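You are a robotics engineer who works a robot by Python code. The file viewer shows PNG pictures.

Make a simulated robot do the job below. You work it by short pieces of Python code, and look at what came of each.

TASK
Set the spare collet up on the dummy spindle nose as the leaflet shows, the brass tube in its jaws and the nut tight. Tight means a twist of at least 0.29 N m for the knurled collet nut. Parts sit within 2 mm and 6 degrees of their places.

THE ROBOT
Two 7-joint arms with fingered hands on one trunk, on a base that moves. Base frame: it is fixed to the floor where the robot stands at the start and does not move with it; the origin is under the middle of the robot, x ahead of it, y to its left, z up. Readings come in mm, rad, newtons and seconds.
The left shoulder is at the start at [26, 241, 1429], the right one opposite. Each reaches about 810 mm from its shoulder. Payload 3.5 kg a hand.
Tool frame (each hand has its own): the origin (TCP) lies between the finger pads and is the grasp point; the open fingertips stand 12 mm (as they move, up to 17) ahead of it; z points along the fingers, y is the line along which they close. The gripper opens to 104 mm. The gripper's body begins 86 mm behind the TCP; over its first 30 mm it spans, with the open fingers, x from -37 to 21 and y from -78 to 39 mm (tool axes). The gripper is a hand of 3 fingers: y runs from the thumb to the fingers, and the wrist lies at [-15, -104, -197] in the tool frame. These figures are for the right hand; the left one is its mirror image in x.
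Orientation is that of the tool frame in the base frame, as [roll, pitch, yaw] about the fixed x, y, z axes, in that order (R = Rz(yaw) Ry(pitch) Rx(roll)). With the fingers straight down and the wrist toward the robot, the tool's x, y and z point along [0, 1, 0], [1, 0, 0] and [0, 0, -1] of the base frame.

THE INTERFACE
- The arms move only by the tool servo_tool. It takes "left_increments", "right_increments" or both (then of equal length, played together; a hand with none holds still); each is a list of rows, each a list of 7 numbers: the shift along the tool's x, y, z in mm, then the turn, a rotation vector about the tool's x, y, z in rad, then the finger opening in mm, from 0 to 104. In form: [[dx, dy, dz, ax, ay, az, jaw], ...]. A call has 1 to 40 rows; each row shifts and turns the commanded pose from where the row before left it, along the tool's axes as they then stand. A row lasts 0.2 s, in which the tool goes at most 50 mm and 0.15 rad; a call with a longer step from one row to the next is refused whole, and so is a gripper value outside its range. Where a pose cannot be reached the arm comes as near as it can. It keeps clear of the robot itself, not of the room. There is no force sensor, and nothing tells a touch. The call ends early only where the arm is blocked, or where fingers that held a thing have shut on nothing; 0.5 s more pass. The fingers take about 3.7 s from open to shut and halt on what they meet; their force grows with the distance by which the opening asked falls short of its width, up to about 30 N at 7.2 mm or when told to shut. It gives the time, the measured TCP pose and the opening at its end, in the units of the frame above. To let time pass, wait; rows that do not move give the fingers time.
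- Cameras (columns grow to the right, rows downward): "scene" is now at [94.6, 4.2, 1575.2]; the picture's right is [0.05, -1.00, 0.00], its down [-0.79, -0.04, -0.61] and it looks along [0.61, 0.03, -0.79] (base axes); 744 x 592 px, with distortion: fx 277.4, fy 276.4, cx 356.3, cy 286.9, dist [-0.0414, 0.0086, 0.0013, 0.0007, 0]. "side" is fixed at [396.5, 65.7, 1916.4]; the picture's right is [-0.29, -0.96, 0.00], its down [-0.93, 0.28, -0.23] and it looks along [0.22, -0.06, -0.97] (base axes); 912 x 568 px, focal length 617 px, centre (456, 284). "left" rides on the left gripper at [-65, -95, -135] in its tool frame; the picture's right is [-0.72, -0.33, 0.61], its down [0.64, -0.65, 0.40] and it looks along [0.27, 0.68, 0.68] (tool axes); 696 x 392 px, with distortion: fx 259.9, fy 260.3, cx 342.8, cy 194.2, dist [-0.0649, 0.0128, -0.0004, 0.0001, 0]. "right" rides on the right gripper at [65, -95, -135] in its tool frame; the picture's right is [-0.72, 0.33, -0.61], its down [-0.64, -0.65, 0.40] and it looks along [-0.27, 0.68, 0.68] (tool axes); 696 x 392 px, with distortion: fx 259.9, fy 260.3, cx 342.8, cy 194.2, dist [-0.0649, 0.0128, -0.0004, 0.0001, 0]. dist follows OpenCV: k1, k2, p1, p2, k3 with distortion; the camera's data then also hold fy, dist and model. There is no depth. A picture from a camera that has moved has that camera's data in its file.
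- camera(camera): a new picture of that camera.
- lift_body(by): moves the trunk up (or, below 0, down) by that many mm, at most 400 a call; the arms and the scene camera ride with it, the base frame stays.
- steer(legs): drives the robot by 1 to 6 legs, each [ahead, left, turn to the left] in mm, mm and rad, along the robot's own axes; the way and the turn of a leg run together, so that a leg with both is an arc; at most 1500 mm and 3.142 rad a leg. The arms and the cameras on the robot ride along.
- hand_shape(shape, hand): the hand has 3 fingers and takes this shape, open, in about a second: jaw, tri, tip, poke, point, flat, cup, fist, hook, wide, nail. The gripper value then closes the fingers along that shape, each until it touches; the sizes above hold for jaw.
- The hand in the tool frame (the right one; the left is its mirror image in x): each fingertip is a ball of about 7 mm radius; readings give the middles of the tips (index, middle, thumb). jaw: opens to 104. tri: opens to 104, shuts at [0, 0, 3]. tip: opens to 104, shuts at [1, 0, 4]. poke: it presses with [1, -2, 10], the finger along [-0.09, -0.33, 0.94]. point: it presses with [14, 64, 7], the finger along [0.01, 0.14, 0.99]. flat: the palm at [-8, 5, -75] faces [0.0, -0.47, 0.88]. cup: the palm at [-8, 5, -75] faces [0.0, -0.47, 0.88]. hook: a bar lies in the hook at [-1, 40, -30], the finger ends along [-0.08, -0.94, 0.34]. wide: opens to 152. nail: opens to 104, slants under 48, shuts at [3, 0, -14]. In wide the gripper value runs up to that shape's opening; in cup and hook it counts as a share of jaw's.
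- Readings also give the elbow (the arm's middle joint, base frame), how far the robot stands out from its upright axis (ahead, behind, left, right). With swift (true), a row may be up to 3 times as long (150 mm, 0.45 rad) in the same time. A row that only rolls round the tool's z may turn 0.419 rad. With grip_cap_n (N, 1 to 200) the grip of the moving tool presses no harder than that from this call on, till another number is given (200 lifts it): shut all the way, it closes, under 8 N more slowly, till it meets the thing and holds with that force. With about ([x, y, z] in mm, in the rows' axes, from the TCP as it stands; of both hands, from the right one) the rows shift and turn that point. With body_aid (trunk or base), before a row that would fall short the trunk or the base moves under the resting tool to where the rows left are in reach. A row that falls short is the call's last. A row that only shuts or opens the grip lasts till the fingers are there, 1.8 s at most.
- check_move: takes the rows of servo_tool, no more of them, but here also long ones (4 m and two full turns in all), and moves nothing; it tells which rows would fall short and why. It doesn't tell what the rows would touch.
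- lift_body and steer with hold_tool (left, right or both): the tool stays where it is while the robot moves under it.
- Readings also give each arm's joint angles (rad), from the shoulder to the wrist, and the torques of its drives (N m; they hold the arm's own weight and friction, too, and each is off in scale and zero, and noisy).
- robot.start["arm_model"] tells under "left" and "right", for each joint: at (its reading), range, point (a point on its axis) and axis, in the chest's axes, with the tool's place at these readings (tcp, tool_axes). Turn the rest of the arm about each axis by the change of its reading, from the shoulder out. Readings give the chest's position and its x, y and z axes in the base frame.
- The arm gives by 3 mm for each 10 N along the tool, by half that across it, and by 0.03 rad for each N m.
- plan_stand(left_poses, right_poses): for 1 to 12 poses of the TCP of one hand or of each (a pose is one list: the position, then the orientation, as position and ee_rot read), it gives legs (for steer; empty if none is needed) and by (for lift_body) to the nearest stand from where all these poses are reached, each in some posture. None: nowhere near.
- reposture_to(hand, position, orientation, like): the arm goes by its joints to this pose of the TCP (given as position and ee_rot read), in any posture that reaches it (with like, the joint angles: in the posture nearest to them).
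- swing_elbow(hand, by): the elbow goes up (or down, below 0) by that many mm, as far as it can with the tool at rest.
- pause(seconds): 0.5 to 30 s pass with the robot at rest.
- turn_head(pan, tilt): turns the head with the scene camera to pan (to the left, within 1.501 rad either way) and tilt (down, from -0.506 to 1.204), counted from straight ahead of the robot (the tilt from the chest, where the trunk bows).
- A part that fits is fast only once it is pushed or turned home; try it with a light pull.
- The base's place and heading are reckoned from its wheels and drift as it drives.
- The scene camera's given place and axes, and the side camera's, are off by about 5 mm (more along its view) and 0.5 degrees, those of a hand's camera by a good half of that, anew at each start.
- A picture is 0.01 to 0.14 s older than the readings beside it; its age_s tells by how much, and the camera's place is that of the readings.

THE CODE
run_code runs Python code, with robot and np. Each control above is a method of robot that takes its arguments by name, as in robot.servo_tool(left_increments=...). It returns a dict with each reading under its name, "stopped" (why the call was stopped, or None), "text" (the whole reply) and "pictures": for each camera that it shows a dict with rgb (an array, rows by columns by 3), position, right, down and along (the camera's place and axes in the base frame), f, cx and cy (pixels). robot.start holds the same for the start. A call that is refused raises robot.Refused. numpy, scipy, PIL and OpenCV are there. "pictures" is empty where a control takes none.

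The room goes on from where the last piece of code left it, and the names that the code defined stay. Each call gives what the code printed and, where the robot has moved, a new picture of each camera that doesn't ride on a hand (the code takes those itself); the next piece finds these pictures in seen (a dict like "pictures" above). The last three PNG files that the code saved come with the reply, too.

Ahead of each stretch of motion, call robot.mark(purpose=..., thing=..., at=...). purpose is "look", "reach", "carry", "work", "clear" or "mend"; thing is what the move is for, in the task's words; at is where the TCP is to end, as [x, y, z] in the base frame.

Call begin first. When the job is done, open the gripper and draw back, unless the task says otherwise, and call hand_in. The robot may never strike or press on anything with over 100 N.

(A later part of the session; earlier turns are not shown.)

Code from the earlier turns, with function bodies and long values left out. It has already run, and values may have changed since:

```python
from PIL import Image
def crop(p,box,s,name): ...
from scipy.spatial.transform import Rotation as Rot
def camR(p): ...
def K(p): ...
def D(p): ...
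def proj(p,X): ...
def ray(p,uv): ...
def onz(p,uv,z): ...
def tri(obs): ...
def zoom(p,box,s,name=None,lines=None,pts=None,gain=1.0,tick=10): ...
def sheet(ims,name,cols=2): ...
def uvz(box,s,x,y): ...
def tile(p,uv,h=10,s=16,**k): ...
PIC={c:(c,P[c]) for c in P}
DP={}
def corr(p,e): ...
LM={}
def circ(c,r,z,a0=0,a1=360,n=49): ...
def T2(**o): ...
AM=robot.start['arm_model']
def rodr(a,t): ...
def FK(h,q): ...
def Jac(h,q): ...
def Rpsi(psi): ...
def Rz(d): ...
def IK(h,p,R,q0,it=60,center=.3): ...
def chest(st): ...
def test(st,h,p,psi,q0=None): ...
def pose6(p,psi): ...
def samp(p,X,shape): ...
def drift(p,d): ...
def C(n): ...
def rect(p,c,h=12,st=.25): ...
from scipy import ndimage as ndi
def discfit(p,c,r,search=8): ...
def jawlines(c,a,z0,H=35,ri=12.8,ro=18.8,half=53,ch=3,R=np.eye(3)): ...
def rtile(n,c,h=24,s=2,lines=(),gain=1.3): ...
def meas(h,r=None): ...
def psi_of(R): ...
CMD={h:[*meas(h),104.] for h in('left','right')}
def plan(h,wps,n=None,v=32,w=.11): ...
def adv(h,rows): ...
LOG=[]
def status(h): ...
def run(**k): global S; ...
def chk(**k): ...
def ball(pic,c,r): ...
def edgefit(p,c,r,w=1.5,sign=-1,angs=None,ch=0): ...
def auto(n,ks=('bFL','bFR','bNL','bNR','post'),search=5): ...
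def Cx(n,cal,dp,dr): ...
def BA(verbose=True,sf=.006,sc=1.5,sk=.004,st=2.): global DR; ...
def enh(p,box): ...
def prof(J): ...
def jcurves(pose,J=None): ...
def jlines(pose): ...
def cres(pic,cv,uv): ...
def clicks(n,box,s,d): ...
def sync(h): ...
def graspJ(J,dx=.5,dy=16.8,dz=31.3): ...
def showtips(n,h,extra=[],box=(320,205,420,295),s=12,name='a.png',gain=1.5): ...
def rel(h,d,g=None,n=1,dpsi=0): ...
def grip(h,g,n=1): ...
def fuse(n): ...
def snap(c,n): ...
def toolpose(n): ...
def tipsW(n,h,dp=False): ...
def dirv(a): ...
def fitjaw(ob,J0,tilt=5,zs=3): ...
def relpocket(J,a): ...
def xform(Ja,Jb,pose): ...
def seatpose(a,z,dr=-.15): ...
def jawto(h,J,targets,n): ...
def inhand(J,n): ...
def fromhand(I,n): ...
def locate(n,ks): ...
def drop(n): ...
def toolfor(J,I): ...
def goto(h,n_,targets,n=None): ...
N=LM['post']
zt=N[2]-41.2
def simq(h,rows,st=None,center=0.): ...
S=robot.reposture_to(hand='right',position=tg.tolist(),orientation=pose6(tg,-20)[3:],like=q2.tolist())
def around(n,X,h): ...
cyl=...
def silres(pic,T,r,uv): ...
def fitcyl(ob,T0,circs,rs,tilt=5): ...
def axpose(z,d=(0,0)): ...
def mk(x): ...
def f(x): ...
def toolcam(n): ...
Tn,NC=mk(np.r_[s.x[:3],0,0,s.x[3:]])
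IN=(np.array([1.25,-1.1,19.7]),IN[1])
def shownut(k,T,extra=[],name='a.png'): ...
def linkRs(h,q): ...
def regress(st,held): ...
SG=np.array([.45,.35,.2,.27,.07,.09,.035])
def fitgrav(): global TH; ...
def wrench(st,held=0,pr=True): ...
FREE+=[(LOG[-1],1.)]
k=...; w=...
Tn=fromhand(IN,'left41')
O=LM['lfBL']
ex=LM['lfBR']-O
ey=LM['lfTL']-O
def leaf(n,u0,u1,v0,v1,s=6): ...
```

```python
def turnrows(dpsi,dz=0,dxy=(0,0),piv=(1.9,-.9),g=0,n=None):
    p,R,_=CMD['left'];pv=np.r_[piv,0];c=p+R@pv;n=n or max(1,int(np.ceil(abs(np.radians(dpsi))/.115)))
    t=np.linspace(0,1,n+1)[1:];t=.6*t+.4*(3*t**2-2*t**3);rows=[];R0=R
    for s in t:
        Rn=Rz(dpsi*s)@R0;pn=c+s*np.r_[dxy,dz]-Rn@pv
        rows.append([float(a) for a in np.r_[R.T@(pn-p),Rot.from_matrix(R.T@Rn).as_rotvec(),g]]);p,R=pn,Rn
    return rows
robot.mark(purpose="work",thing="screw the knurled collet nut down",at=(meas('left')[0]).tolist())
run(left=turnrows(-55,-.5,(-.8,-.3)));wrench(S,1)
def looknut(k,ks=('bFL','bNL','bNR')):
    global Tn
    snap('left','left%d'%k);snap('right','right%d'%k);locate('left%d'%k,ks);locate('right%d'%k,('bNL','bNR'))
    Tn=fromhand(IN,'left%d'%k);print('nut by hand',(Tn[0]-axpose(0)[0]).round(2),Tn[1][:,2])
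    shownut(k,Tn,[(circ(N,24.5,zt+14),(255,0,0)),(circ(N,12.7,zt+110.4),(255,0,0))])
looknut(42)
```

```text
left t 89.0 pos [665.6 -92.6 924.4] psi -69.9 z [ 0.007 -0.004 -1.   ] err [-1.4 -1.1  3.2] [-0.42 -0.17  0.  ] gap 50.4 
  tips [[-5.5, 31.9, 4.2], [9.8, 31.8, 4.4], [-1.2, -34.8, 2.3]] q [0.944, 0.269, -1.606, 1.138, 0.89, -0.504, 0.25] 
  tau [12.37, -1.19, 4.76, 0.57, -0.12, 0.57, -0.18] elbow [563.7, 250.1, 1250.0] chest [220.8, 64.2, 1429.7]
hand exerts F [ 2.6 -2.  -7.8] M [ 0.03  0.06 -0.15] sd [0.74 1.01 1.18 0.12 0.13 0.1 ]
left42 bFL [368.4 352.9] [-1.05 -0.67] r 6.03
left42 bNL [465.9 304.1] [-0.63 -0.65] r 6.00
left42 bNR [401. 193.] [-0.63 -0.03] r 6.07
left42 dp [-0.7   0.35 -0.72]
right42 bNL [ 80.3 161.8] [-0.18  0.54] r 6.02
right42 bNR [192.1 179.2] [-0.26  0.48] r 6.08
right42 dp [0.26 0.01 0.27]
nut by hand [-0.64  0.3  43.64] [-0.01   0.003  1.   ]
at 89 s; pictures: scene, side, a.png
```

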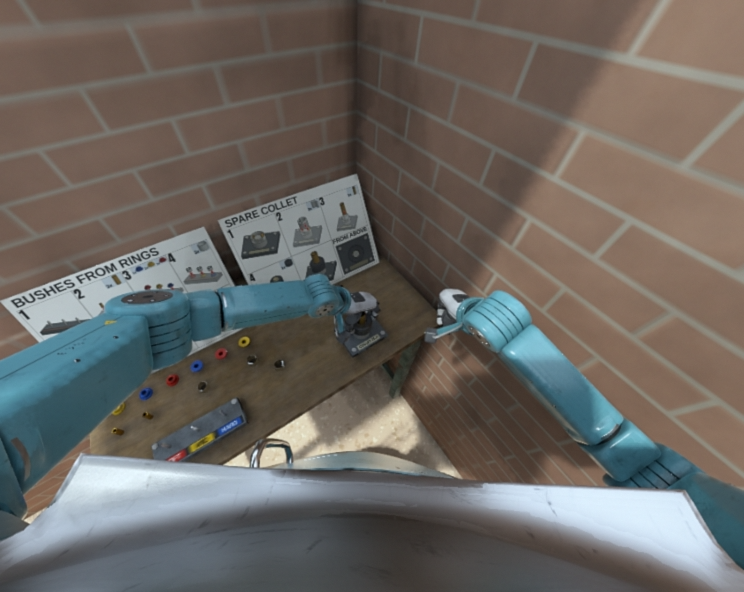

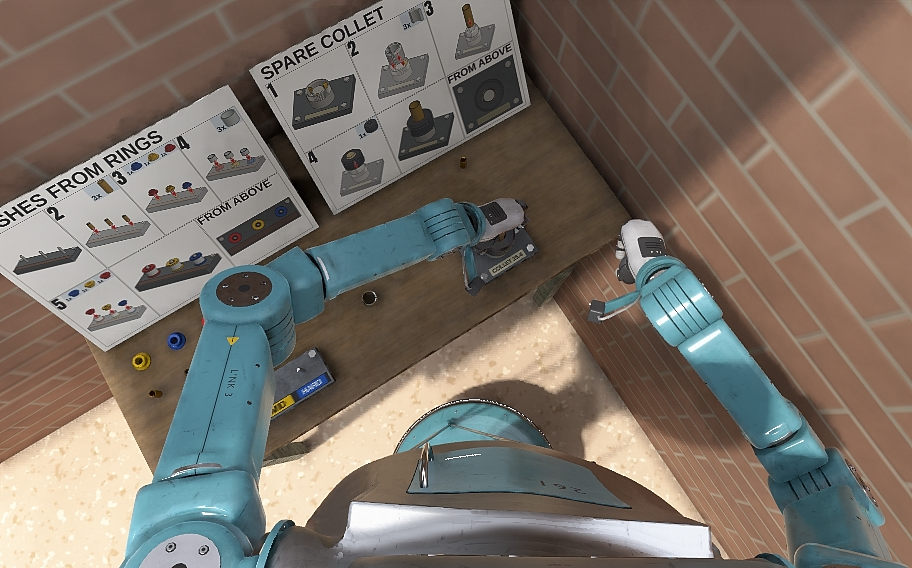

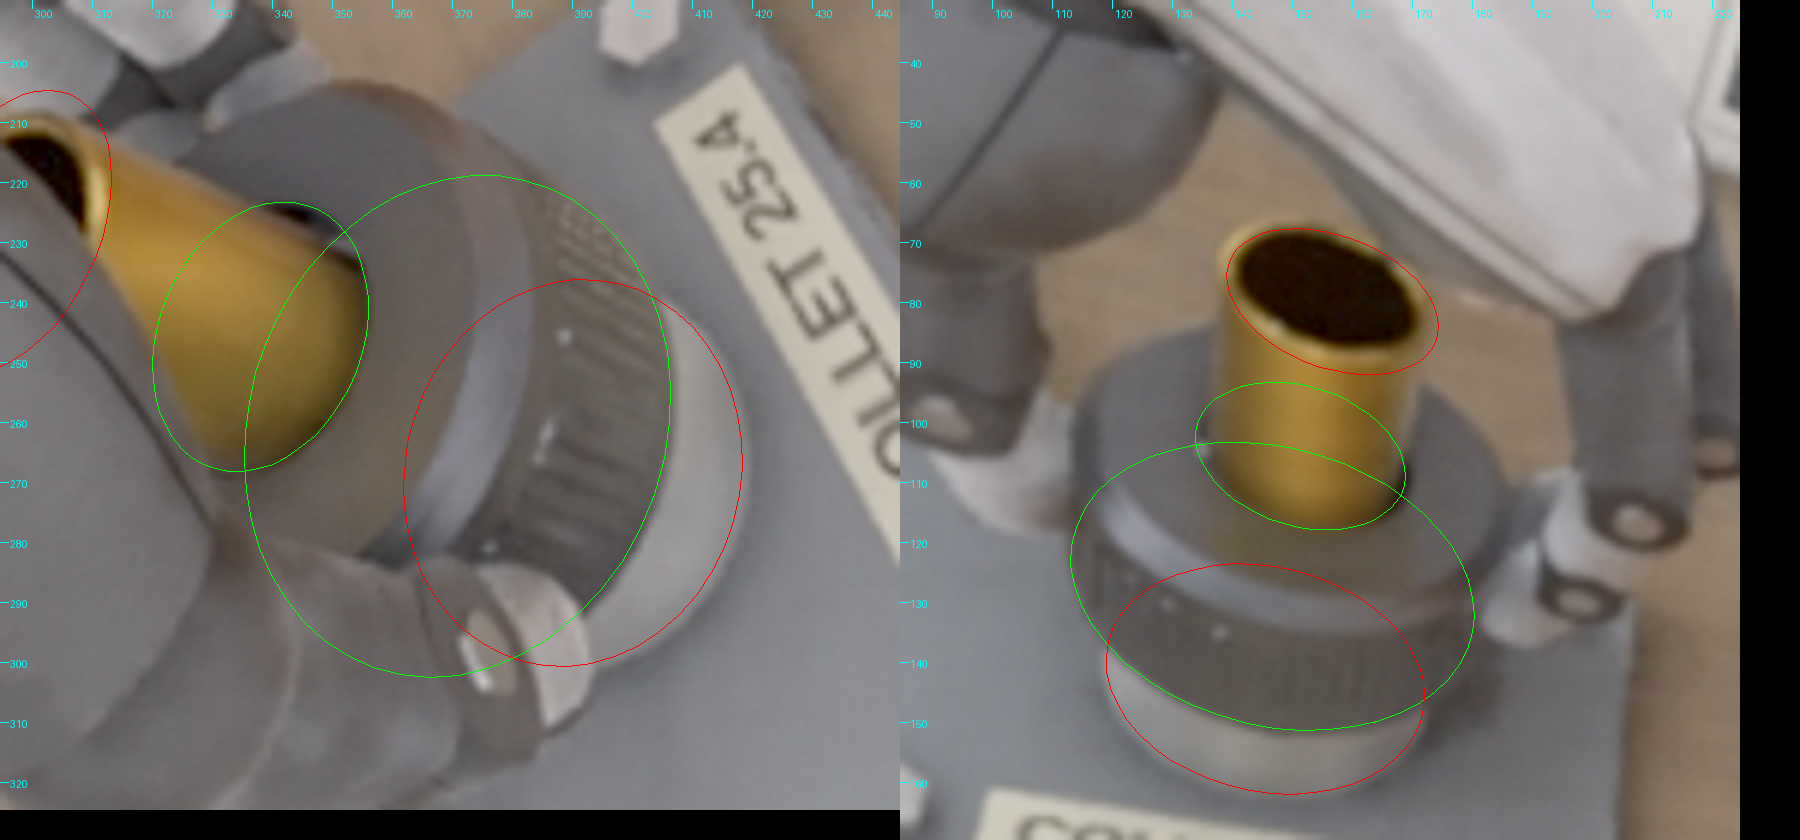

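```python
status('left')
print(S['text'][:1500])
```

```text
left t 89.0 pos [665.6 -92.6 924.4] psi -69.9 z [ 0.007 -0.004 -1.   ] err [-1.4 -1.1  3.2] [-0.42 -0.17  0.  ] gap 50.4 
  tips [[-5.5, 31.9, 4.2], [9.8, 31.8, 4.4], [-1.2, -34.8, 2.3]] q [0.944, 0.269, -1.606, 1.138, 0.89, -0.504, 0.25] 
  tau [12.37, -1.19, 4.76, 0.57, -0.12, 0.57, -0.18] elbow [563.7, 250.1, 1250.0] chest [220.8, 64.2, 1429.7]
time_s: 89.0
left_position: [665.6, -92.6, 924.4]
left_ee_rot: [3.135, -0.005, 0.351]
left_finger_gap: 50.4
left_shape: jaw
left_fingertips: [[-5.5, 31.9, 4.2], [9.8, 31.8, 4.4], [-1.2, -34.8, 2.3]]
left_joint angles: [0.944, 0.269, -1.606, 1.138, 0.89, -0.504, 0.25]
left_joint torques: [12.37, -1.19, 4.76, 0.57, -0.12, 0.57, -0.18]
left_elbow: [563.7, 250.1, 1250.0]
right_position: [544.3, -237.8, 1036.1]
right_ee_rot: [-3.14, -0.003, 1.215]
right_finger_gap: 13.4
right_shape: tip
right_fingertips: [[0.8, 13.6, 4.0], [-9.1, -3.7, -47.1], [-0.1, -14.4, 3.1]]
right_joint angles: [0.246, 0.501, -0.635, 2.051, 0.12, -1.419, 0.759]
right_joint torques: [7.72, 1.57, 3.74, 4.37, -0.29, 0.53, 0.02]
right_elbow: [189.1, -317.2, 1167.7]
left joints allow a turn about the tool's z of: [0.0, -1.571]
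trunk travel left (down, up): [-523.0, 231.0]
robot x, y, heading: [218.5, 64.4, -0.359]
stands out: [535.0, 240.0, 359.0, 443.0]
chest position: [220.8, 64.2, 1429.7]
chest axes: [[0.9364, -0.3505, -0.0166], [0.3506, 0.9365, 0.0001], [0.0155, -0.0059, 0.9999]]
head pan, tilt: [0.054, 0.916]
at 89 s; pictures: none, as the robot has not moved
```

```python
import os,glob
fs=sorted(glob.glob('*.png'),key=os.path.getmtime)
print(fs)
looknut(43)
print(robot.start['arm_model']['left'])
```

```text
['c.png', 'b.png', 'a.png']
left43 bFL [368.4 352.9] [-1.05 -0.67] r 6.03
left43 bNL [465.9 304.1] [-0.63 -0.65] r 5.99
left43 bNR [401. 193.] [-0.63 -0.02] r 6.07
left43 dp [-0.7   0.35 -0.71]
right43 bNL [ 80.3 161.8] [-0.19  0.53] r 6.03
right43 bNR [192.1 179.2] [-0.25  0.45] r 6.11
right43 dp [ 0.23 -0.    0.28]
nut by hand [-0.63  0.3  43.64] [-0.01   0.003  1.   ]
{'at': [0.28013, 0.16528, -0.34802, 2.42042, 0.01763, -2.00608, 0.39113], 'range': [[-1.15192, 2.96706], [-0.40143, 2.56563], [-2.56563, 2.56563], [0.03491, 2.51327], [-2.86234, 2.86234], [-2.00713, 2.00713], [-3.00197, 3.00197]], 'point': [[20.0, 173.5, 0.0], [20.0, 240.5, 0.0], [44.7, 255.4, -85.8], [128.7, 280.5, -280.0], [189.5, 245.5, -218.0], [265.5, 180.1, -57.4], [299.4, 180.1, -100.8]], 'axis': [[0.0, -1.0, 0.0], [0.961, 0.0, 0.2765], [-0.2727, -0.1645, 0.9479], [-0.285, -0.9272, -0.2429], [-0.4019, 0.3457, -0.848], [-0.3002, -0.9246, -0.2346], [-0.6149, -0.0004, 0.7886]], 'slides': [False, False, False, False, False, False, False], 'tcp': [373.2, 165.1, -252.9], 'tool_axes': [[-0.0004, 1.0, 0.0002], [0.9999, 0.0004, 0.0165], [0.0165, 0.0002, -0.9999]]}
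at 89 s; pictures: a.png
```

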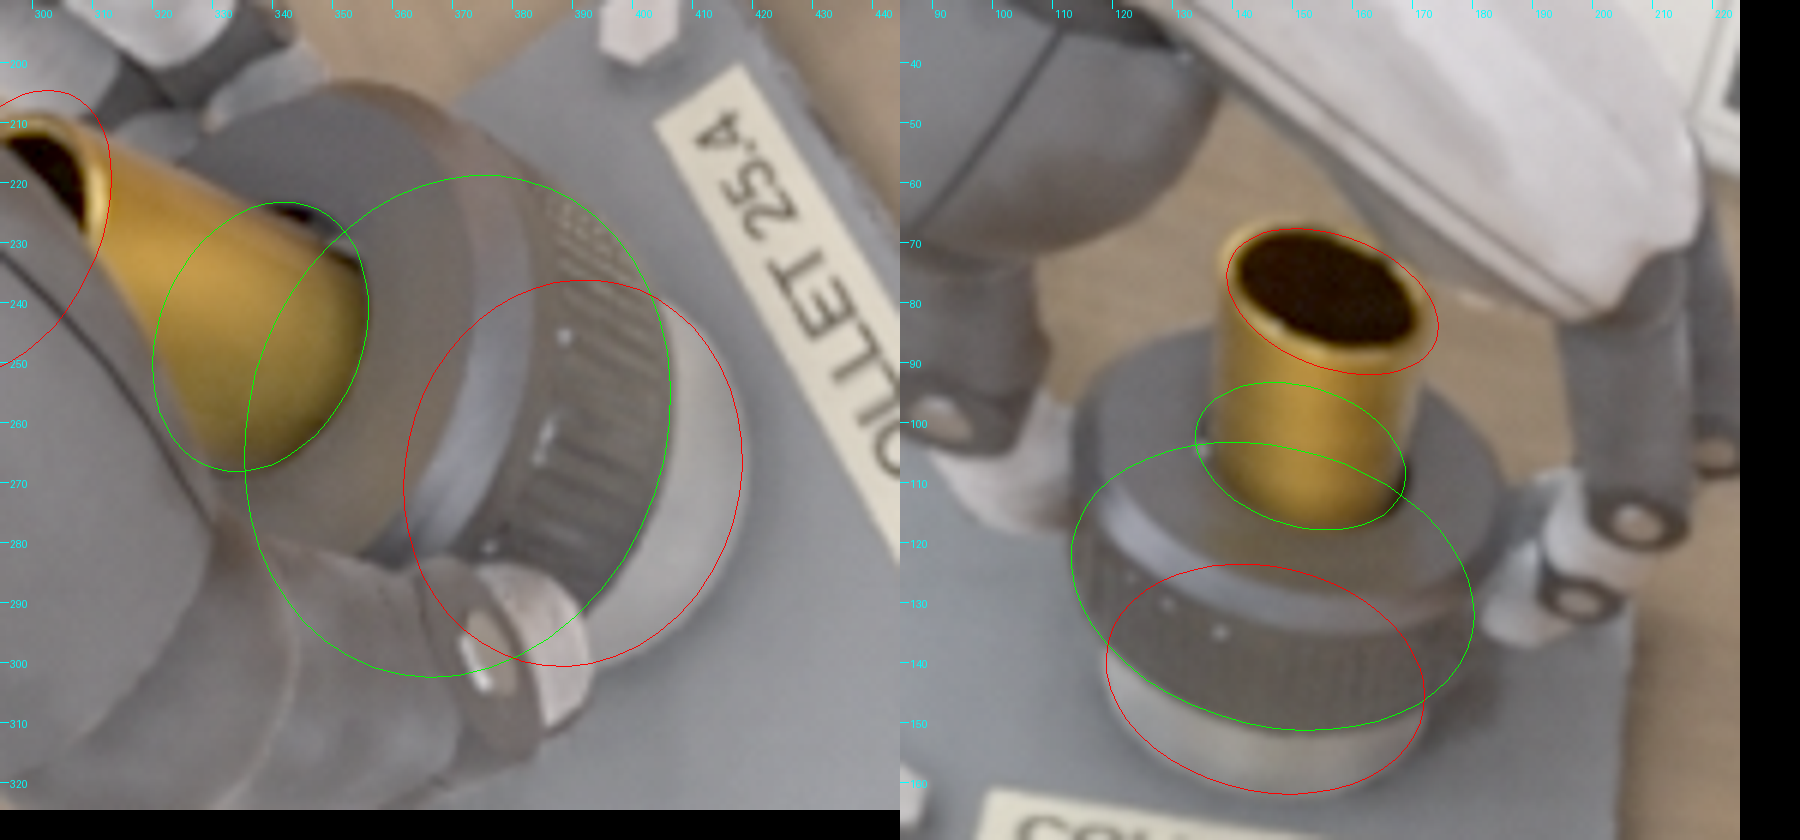

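```python
for d in (-40,-60,-80):
    rows=turnrows(d,dz=0)
    print(d);chk(left=rows)
    r=simq('left',rows)
print([ (round(l['time_s'],1),l.get("left joints allow a turn about the tool's z of")) for l in LOG[-8:]])
```

```text
-40
every row is in reach
left fingertips at the last pose, as now bent (base frame): [[649.0, -119.0, 918.0], [664.0, -124.0, 918.0], [676.0, -57.0, 919.0]]
-60
left hand would fall short: row 9, 10 (row 9: the arm is stretched; short by 1.0 mm and 0.087 rad; the last pose is in reach with the trunk moved by -150.0 mm; with body_aid the robot looks for a place from which the rows are in reach)
left fingertips at the last pose, as now bent (base frame): [[640.0, -111.0, 918.0], [652.0, -121.0, 918.0], [687.0, -62.0, 919.0]]
-80
left hand would fall short: row 9, 10, 11, 12, 13 (row 9: the arm is stretched; short by 1.0 mm and 0.105 rad; the last pose is in reach with the trunk moved by -200.0 mm; with body_aid the robot looks for a place from which the rows are in reach)
left fingertips at the last pose, as now bent (base frame): [[635.0, -100.0, 918.0], [643.0, -114.0, 918.0], [695.0, -71.0, 919.0]]
[(74.2, [0.0, -3.491]), (75.8, [0.0, -3.491]), (80.8, [2.094, -1.047]), (82.5, [1.222, -0.873]), (84.2, [1.047, -0.873]), (85.9, [1.047, -0.698]), (86.8, [1.047, -0.698]), (89.0, [0.0, -1.571])]
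at 89 s; pictures: scene, side
```

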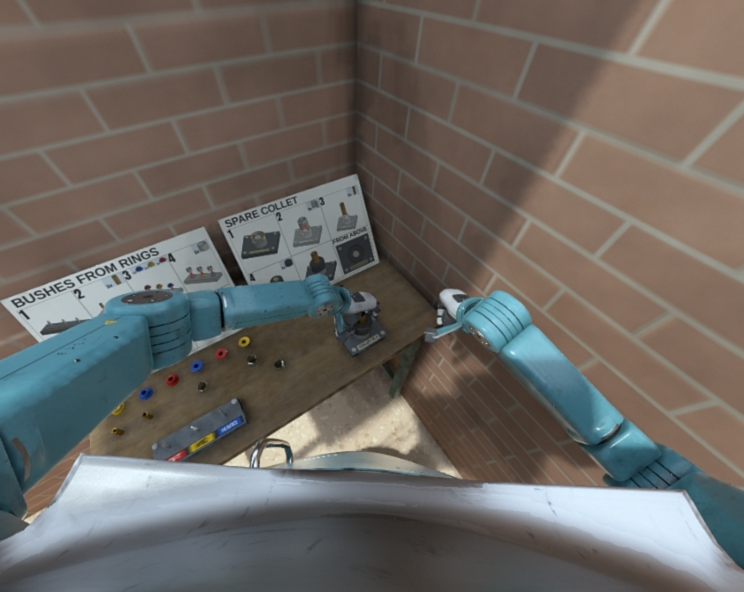

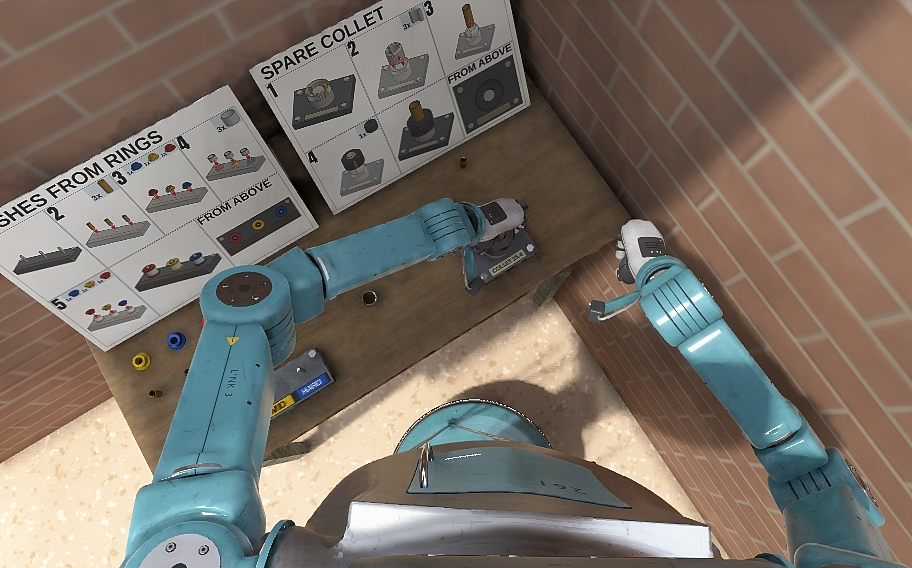

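```python
run(left=turnrows(-42,dz=0));wrench(S,held=1);looknut(44,ks=('bNL','bFL'))
```

```text
left t 90.8 pos [665.5 -92.3 924.3] psi -111.9 z [ 0.008 -0.009 -1.   ] err [-0.8 -2.1  3.1] [-0.51 -0.18  0.01] gap 50.8 
  tips [[-5.5, 31.9, 4.2], [9.8, 31.8, 4.4], [0.7, -35.1, 3.2]] q [0.96, 0.052, -1.414, 0.574, 1.84, -0.871, -1.433] 
  tau [13.26, -1.83, 3.36, 0.48, 0.15, 0.39, -0.2] elbow [551.7, 185.8, 1257.2] chest [220.6, 64.1, 1429.8]
hand exerts F [ 2.  -0.9 -6.4] M [ 0.06  0.02 -0.13] sd [0.66 0.73 0.94 0.12 0.14 0.09]
left44 bNL [463.4 233.8] [-0.13 -1.01] r 6.01
left44 bFL [427.2 349. ] [-0.57 -1.3 ] r 5.97
left44 dp [ 0.18  0.43 -1.29]
right44 bNL [ 80.3 161.7] [-0.26  0.59] r 6.04
right44 bNR [192.2 179.2] [-0.3   0.43] r 6.12
right44 dp [ 0.22 -0.03  0.36]
nut by hand [-0.29  1.   42.93] [-0.011  0.01   1.   ]
at 91 s; pictures: scene, side, a.png
```

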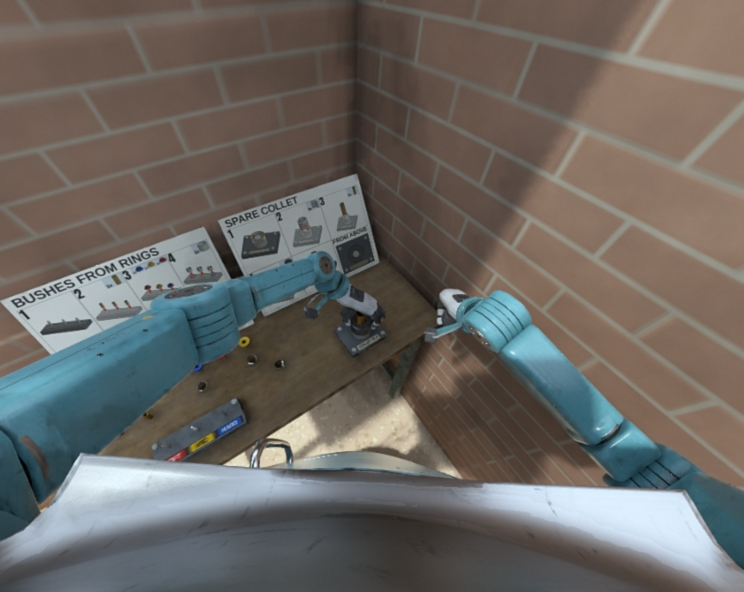

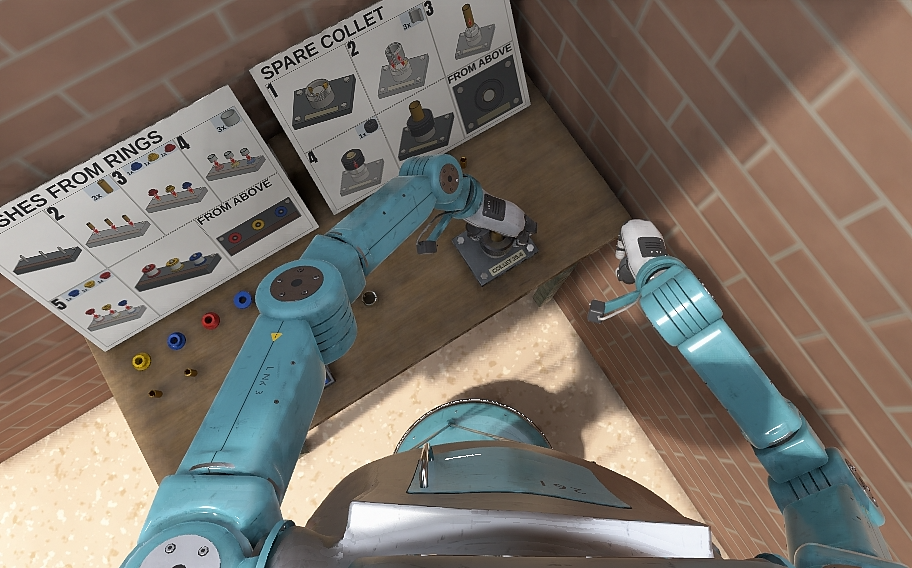

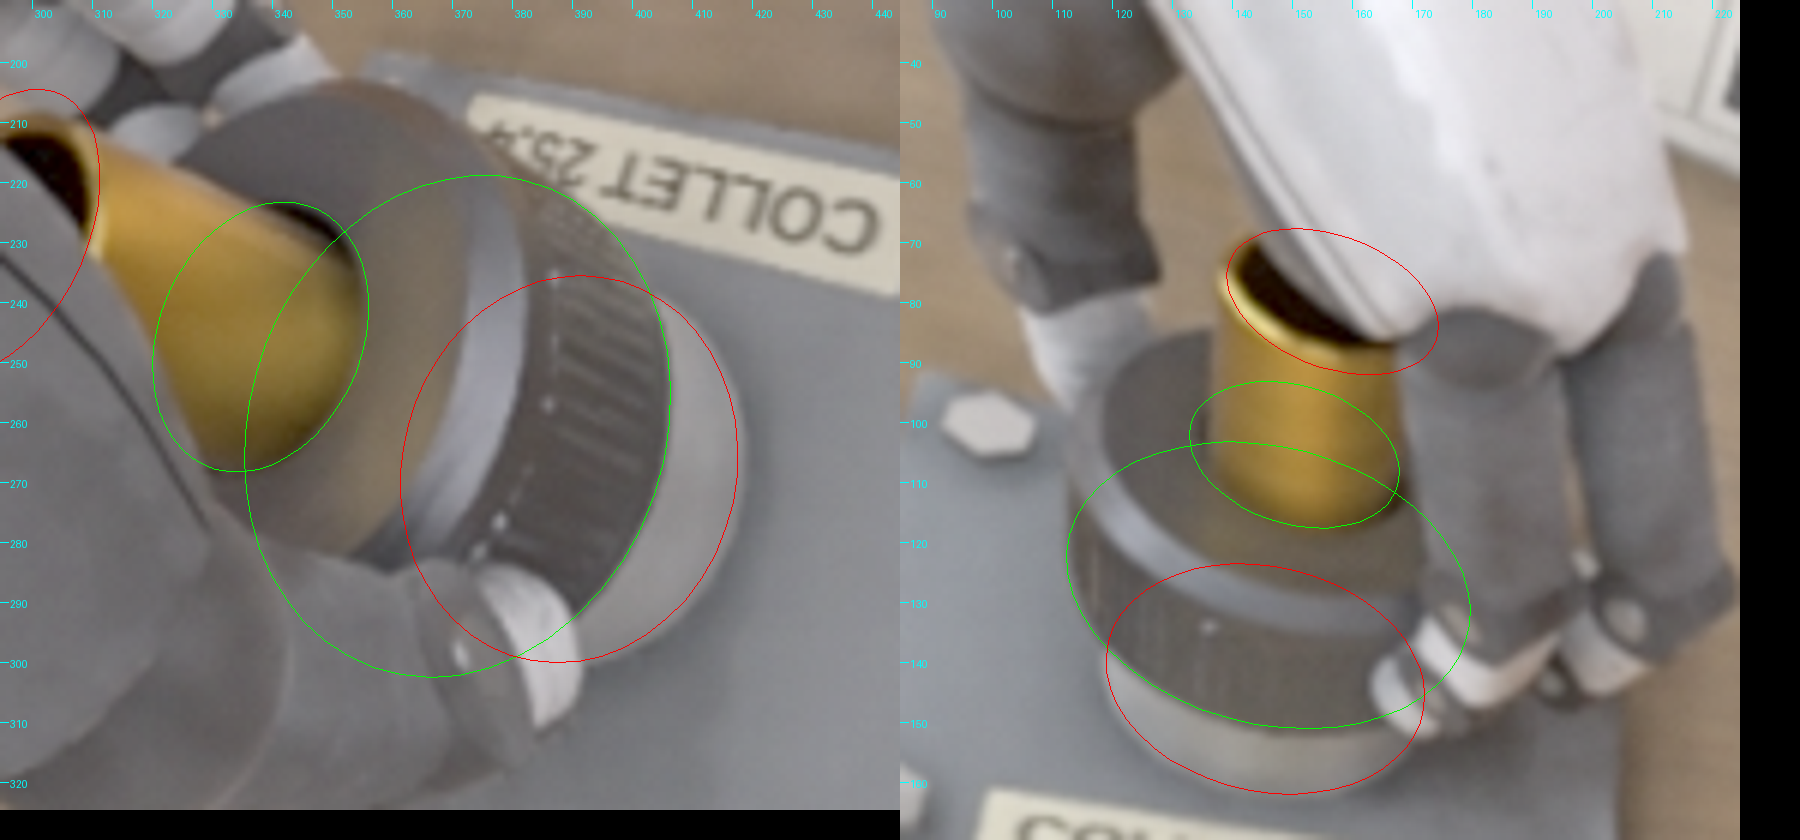

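```python
def zedge(n,r,z0,angs,sign,w=2.5,ref=None):
    p=dict(C(ref or n));p['rgb']=PIC[n][1]['rgb'];a=np.radians(angs);zz=z0+np.arange(-w,w+.01,.05)
    X=np.stack([np.outer(N[0]+r*np.cos(a),np.ones_like(zz)),np.outer(N[1]+r*np.sin(a),np.ones_like(zz)),np.outer(np.ones_like(a),zt+zz)],-1)
    uv=proj(p,X.reshape(-1,3));g=ndi.map_coordinates(p['rgb'].astype(float).mean(2),[uv[:,1],uv[:,0]],order=3).reshape(X.shape[:2])
    d=ndi.gaussian_filter1d(g,6,axis=1,order=1)*sign
    return zz[d.argmax(1)]
cp=np.array(C('right44')['position']);ac=np.degrees(np.arctan2(cp[1]-N[1],cp[0]-N[0]));print(cp,ac)
print([k for k in PIC if k.startswith('right')][-8:])
def nutz(n,z0=43):
    a=zedge(n,NC['b'][0],z0,ac+np.arange(-40,21,4),-1,ref='right44');b=zedge(n,24.5,14,ac+np.arange(-40,21,4),1,ref='right44')
    c=zedge(n,NC['c'][0],z0+NC['c'][1],ac+np.arange(-40,11,4),1,ref='right44')
    print(n,'bottom %.2f'%np.median(a),a[[0,4,8,12,15]].round(1),'chamfer %.2f'%(np.median(c)-NC['c'][1]),'base %.2f'%np.median(b));return np.median(a)
for k in (40,41,42,43,44):
    if 'right%d'%k in PIC: nutz('right%d'%k)
```

```text
[ 481.19  -146.985 1170.453] -163.29251032985925
['right37', 'right38', 'right39', 'right40', 'right41', 'right42', 'right43', 'right44']
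right40 bottom 43.52 [41.1 41.3 45.  44.9 45.2] chamfer 43.30 base 13.82
right41 bottom 43.05 [41.  41.6 42.3 40.9 45. ] chamfer 42.75 base 14.57
right42 bottom 41.25 [41.4 41.4 41.2 41.1 41.4] chamfer 41.45 base 12.60
right43 bottom 41.25 [41.4 41.4 41.2 41.2 41.5] chamfer 41.35 base 12.55
right44 bottom 41.22 [41.2 41.3 41.2 41.2 41.2] chamfer 41.25 base 12.57
at 91 s; pictures: none, as the robot has not moved
```

```python
print(list(PIC))
out=[]
for n in PIC:
    if n[:4] in('left','righ'):
        try:
            p=C(n);X=np.r_[N[:2],zt+40];uv=proj(p,X)[0];d=X-np.array(p['position'])
            if 30<uv[0]<660 and 30<uv[1]<360 and np.dot(d,p['along'])>0: out.append((n,uv.round(),round(np.linalg.norm(d)),round(np.degrees(np.arcsin(-d[2]/np.linalg.norm(d))))))
        except Exception as e: pass
for o in out: print(o)
```

```text
['scene', 'right', 'left', 'side', 'left1', 'right1', 'scene1', 'side1', 'left2', 'right2', 'left2b', 'left3', 'right3', 'side3', 'left3b', 'left4', 'right4', 'left5', 'left6', 'right6', 'left7', 'right7', 'left8', 'right8', 'left9', 'left10', 'left11', 'side11', 'left12', 'right12', 'left13', 'left14', 'left15', 'right15', 'side15', 'left16', 'right16', 'left17', 'right17', 'left18', 'left19', 'right19', 'side19', 'right20', 'right21', 'right22', 'right23', 'left23', 'side23', 'right24', 'left24', 'right25', 'left25', 'right26', 'right27', 'left27', 'side27', 'left28', 'left29', 'left30', 'right30', 'left31', 'right31', 'left32', 'right32', 'left33', 'right33', 'side33', 'scene33', 'left34', 'right34', 'side34', 'scene34', 'left35', 'left36', 'left37', 'right37', 'side37', 'left38', 'right38', 'left39', 'right39', 'left40', 'right40', 'left41', 'right41', 'left42', 'right42', 'left43', 'right43', 'left44', 'right44']
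('right', array([290., 131.]), 459, 42)
('left', array([475.,  82.]), 585, 43)
('left1', array([508., 178.]), 452, 62)
('right1', array([143., 155.]), 359, 59)
('left2', array([623., 148.]), 202, 59)
('right2', array([143., 155.]), 358, 59)
('left2b', array([625., 149.]), 203, 59)
('left3', array([617.,  98.]), 161, 51)
('right3', array([143., 155.]), 358, 59)
('left3b', array([616.,  97.]), 160, 51)
('left4', array([405., 115.]), 191, 41)
('right4', array([143., 155.]), 358, 59)
('left5', array([402., 112.]), 192, 40)
('left6', array([401., 113.]), 191, 40)
('right6', array([143., 155.]), 359, 59)
('left7', array([398., 286.]), 200, 62)
('right7', array([143., 156.]), 358, 59)
('left8', array([392., 289.]), 193, 60)
('right8', array([143., 155.]), 358, 59)
('left9', array([378., 281.]), 180, 57)
('left10', array([377., 282.]), 179, 57)
('left11', array([375., 278.]), 179, 56)
('right12', array([143., 155.]), 358, 59)
('left15', array([411., 288.]), 212, 61)
('right15', array([143., 156.]), 358, 59)
('left16', array([394., 281.]), 192, 56)
('right16', array([143., 155.]), 358, 59)
('left17', array([380., 277.]), 178, 53)
('right17', array([144., 156.]), 359, 59)
('left18', array([378., 276.]), 176, 53)
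('left19', array([354.,  71.]), 402, 27)
('right19', array([143., 156.]), 359, 59)
('right20', array([52., 92.]), 198, 50)
('right21', array([32., 53.]), 175, 45)
('right22', array([32., 54.]), 175, 45)
('right23', array([295., 249.]), 228, 58)
('left23', array([353.,  71.]), 402, 27)
('right24', array([308., 245.]), 212, 54)
('left24', array([354.,  71.]), 402, 27)
('right25', array([321., 236.]), 198, 51)
('left25', array([354.,  71.]), 401, 27)
('right26', array([323., 235.]), 197, 50)
('right27', array([149., 128.]), 331, 54)
('left27', array([353.,  71.]), 401, 27)
('left28', array([333.,  50.]), 386, 22)
('left29', array([333.,  50.]), 386, 22)
('left30', array([408., 274.]), 243, 63)
('right30', array([149., 129.]), 331, 54)
('left31', array([405., 275.]), 238, 63)
('right31', array([149., 128.]), 331, 54)
('left32', array([393., 270.]), 218, 61)
('right32', array([149., 129.]), 331, 54)
('left33', array([390., 268.]), 215, 60)
('right33', array([149., 129.]), 331, 54)
('right34', array([149., 129.]), 331, 54)
('left37', array([412., 278.]), 255, 64)
('right37', array([148., 128.]), 331, 54)
('left38', array([398., 271.]), 221, 61)
('right38', array([149., 129.]), 331, 54)
('left39', array([390., 266.]), 212, 59)
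('right39', array([149., 129.]), 331, 54)
('left40', array([371., 259.]), 190, 55)
('right40', array([149., 129.]), 331, 54)
('left41', array([369., 260.]), 189, 55)
('right41', array([149., 128.]), 332, 54)
('left42', array([370., 259.]), 188, 54)
('right42', array([149., 128.]), 331, 54)
('left43', array([370., 259.]), 188, 54)
('right43', array([149., 129.]), 331, 54)
('left44', array([369., 259.]), 188, 54)
('right44', array([149., 128.]), 331, 54)
at 91 s; pictures: none, as the robot has not moved
```

```python
X=np.r_[N[:2],zt+38]
sheet([zoom(C('left4'),around('left4',X,55),7),zoom(C('left28'),around('left28',X,35),11),zoom(C('right25'),around('right25',X,55),7),zoom(C('left33'),around('left33',X,55),7)],'a.png')
Image.fromarray(PIC['left28'][1]['rgb']).resize((1392,784),Image.BICUBIC).save('b.png')
```

```text
at 91 s; pictures: a.png, b.png
```

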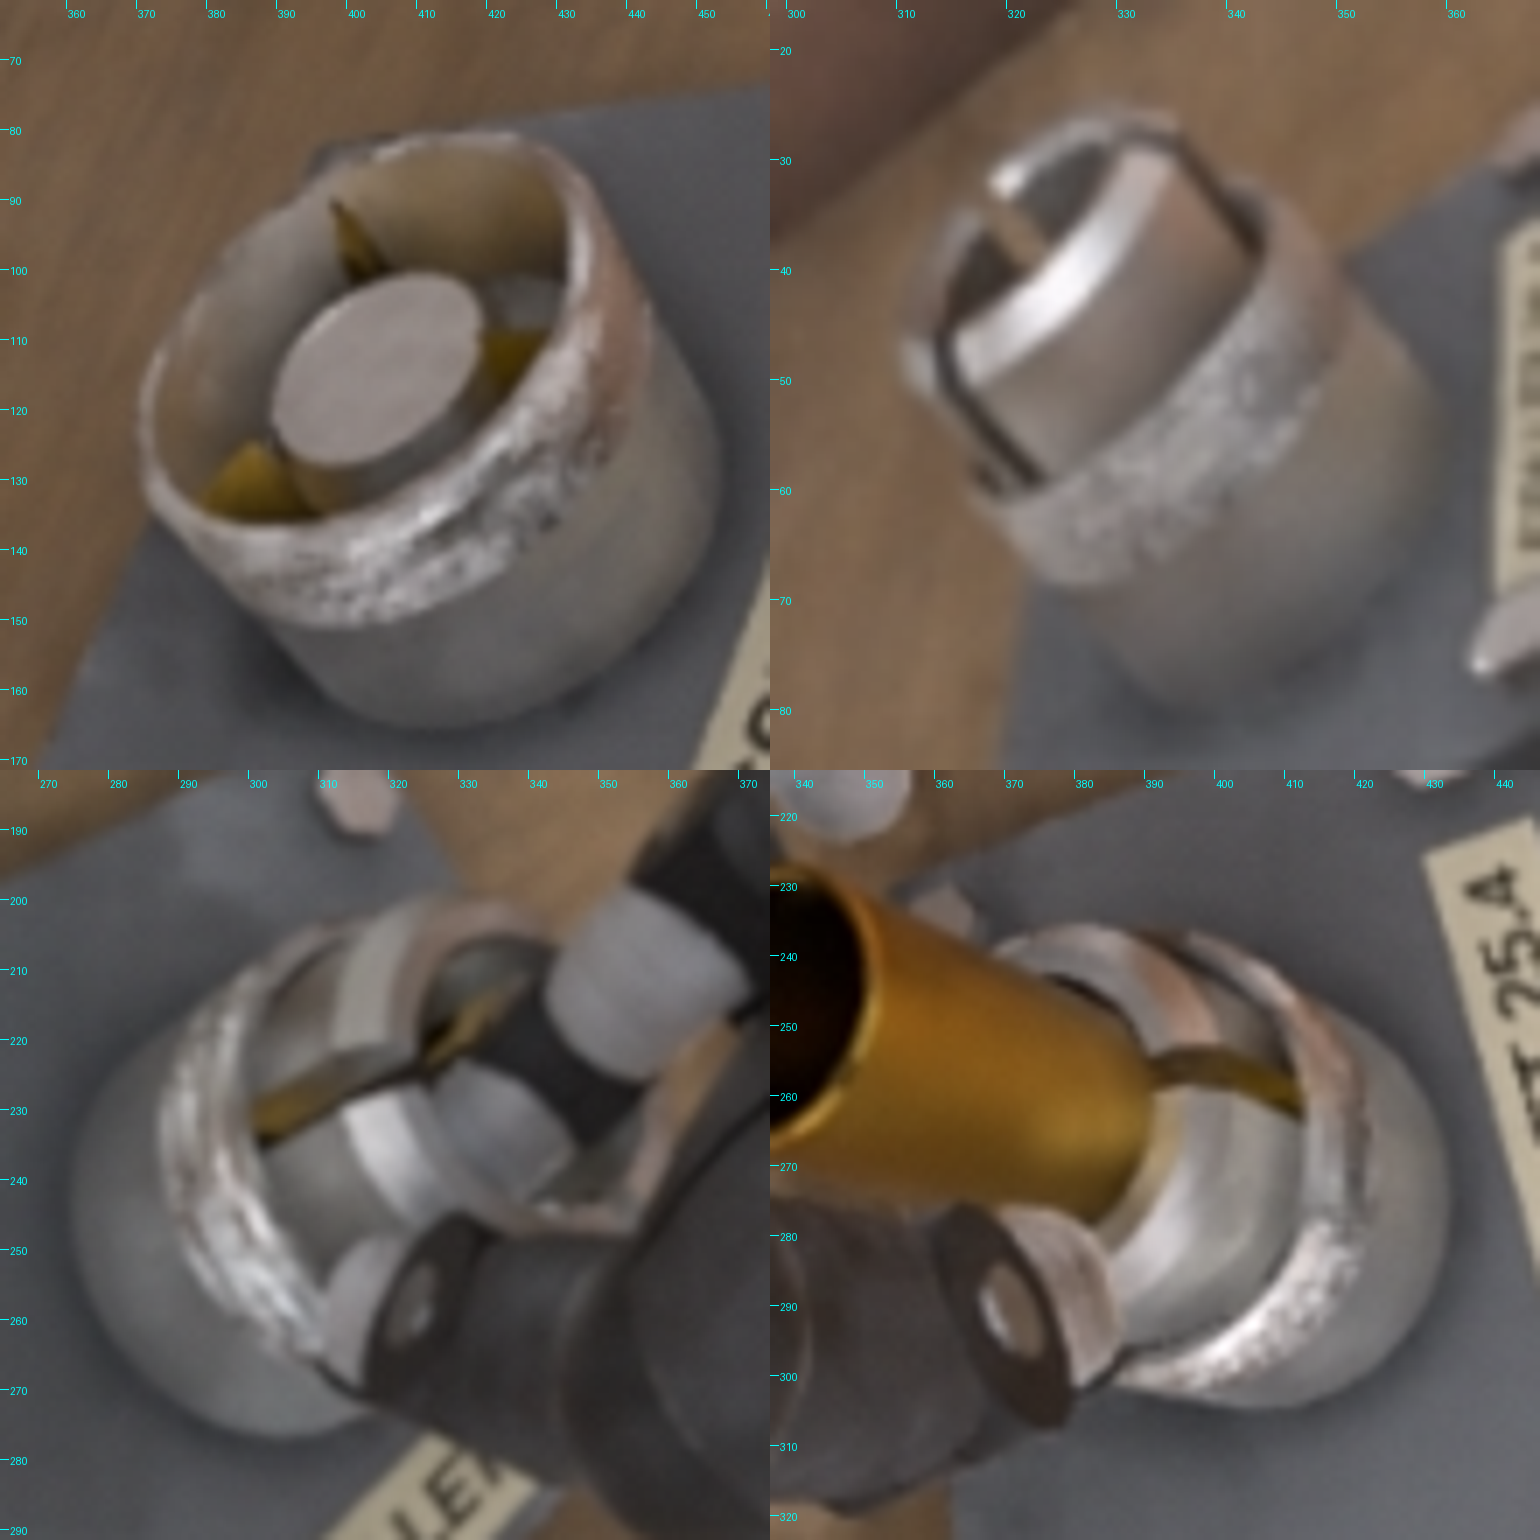

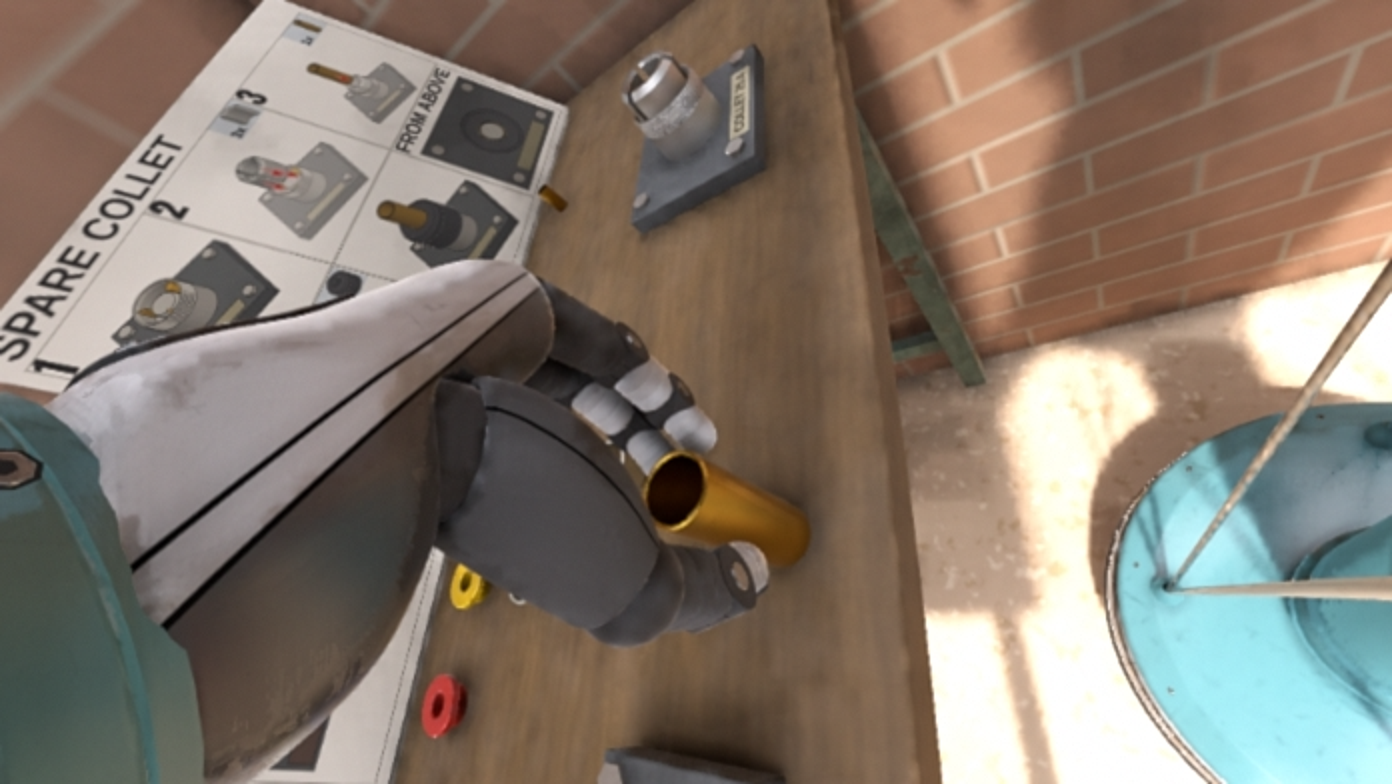

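```python
def seq(*fs):
    keep=[np.array(CMD['left'][0]),np.array(CMD['left'][1]),CMD['left'][2]];rows=[]
    for f in fs:
        r=f();rows+=r;adv('left',r)
    CMD['left']=keep;return rows
rows=seq(lambda:rel('left',(0,0,2.8),g=0),lambda:grip('left',69),lambda:turnrows(112,g=69,n=17))
print(len(rows),np.abs(np.array(rows)[:,5]).max());chk(left=rows)
robot.mark(purpose='work',thing='knurled collet nut',at=[667,-91,924])
run(left=rows);wrench(S,held=0)
snap('left','left45');snap('right','right45');nutz('right45')
locate('left45',('bFL','bNL','bNR'))
sheet([zoom(C('left45'),(295,190,445,325),6,gain=1.8,lines=cyl(axpose(43.3),[NC['h'],NC['b']])),zoom(C('right45'),(85,30,225,170),6,gain=1.6)],'a.png')
```

```text
19 0.1379024349811017
every row is in reach
left fingertips at the last pose, as now bent (base frame): [[700.0, -98.0, 921.0], [700.0, -82.0, 921.0], [633.0, -92.0, 922.0]]
left t 95.8 pos [667.8 -93.1 925.8] psi -0.1 z [ 0.001 -0.004 -1.   ] err [-1.5 -1.2  1.8] [-0.5  -0.11 -0.21] gap 70.0 
  tips [[-5.4, 41.7, 3.8], [10.9, 41.1, 4.1], [-0.1, -42.9, 3.6]] q [0.723, -0.007, -1.306, 1.063, 0.031, -1.293, 1.578] 
  tau [10.46, -3.99, 4.02, 2.94, -0.47, 0.08, -0.04] elbow [501.4, 184.2, 1205.1] chest [221.7, 64.2, 1429.0]
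hand exerts F [ 0.2  0.1 -0.1] M [ 0.03 -0.01 -0.  ] sd [0.69 0.83 0.95 0.14 0.11 0.08]
right45 bottom 41.15 [45.5 41.  44.8 41.2 41.2] chamfer 43.20 base 12.42
left45 bFL [324.2 284.4] [-3.49  2.47] r 6.46
left45 bNL [376.7 355. ] [ 0.32 -0.37] r 6.06
left45 bNR [468.  246.8] [ 0.27 -0.27] r 6.06
left45 dp [-0.07 -0.09 -0.36]
at 96 s; pictures: scene, side, a.png
```

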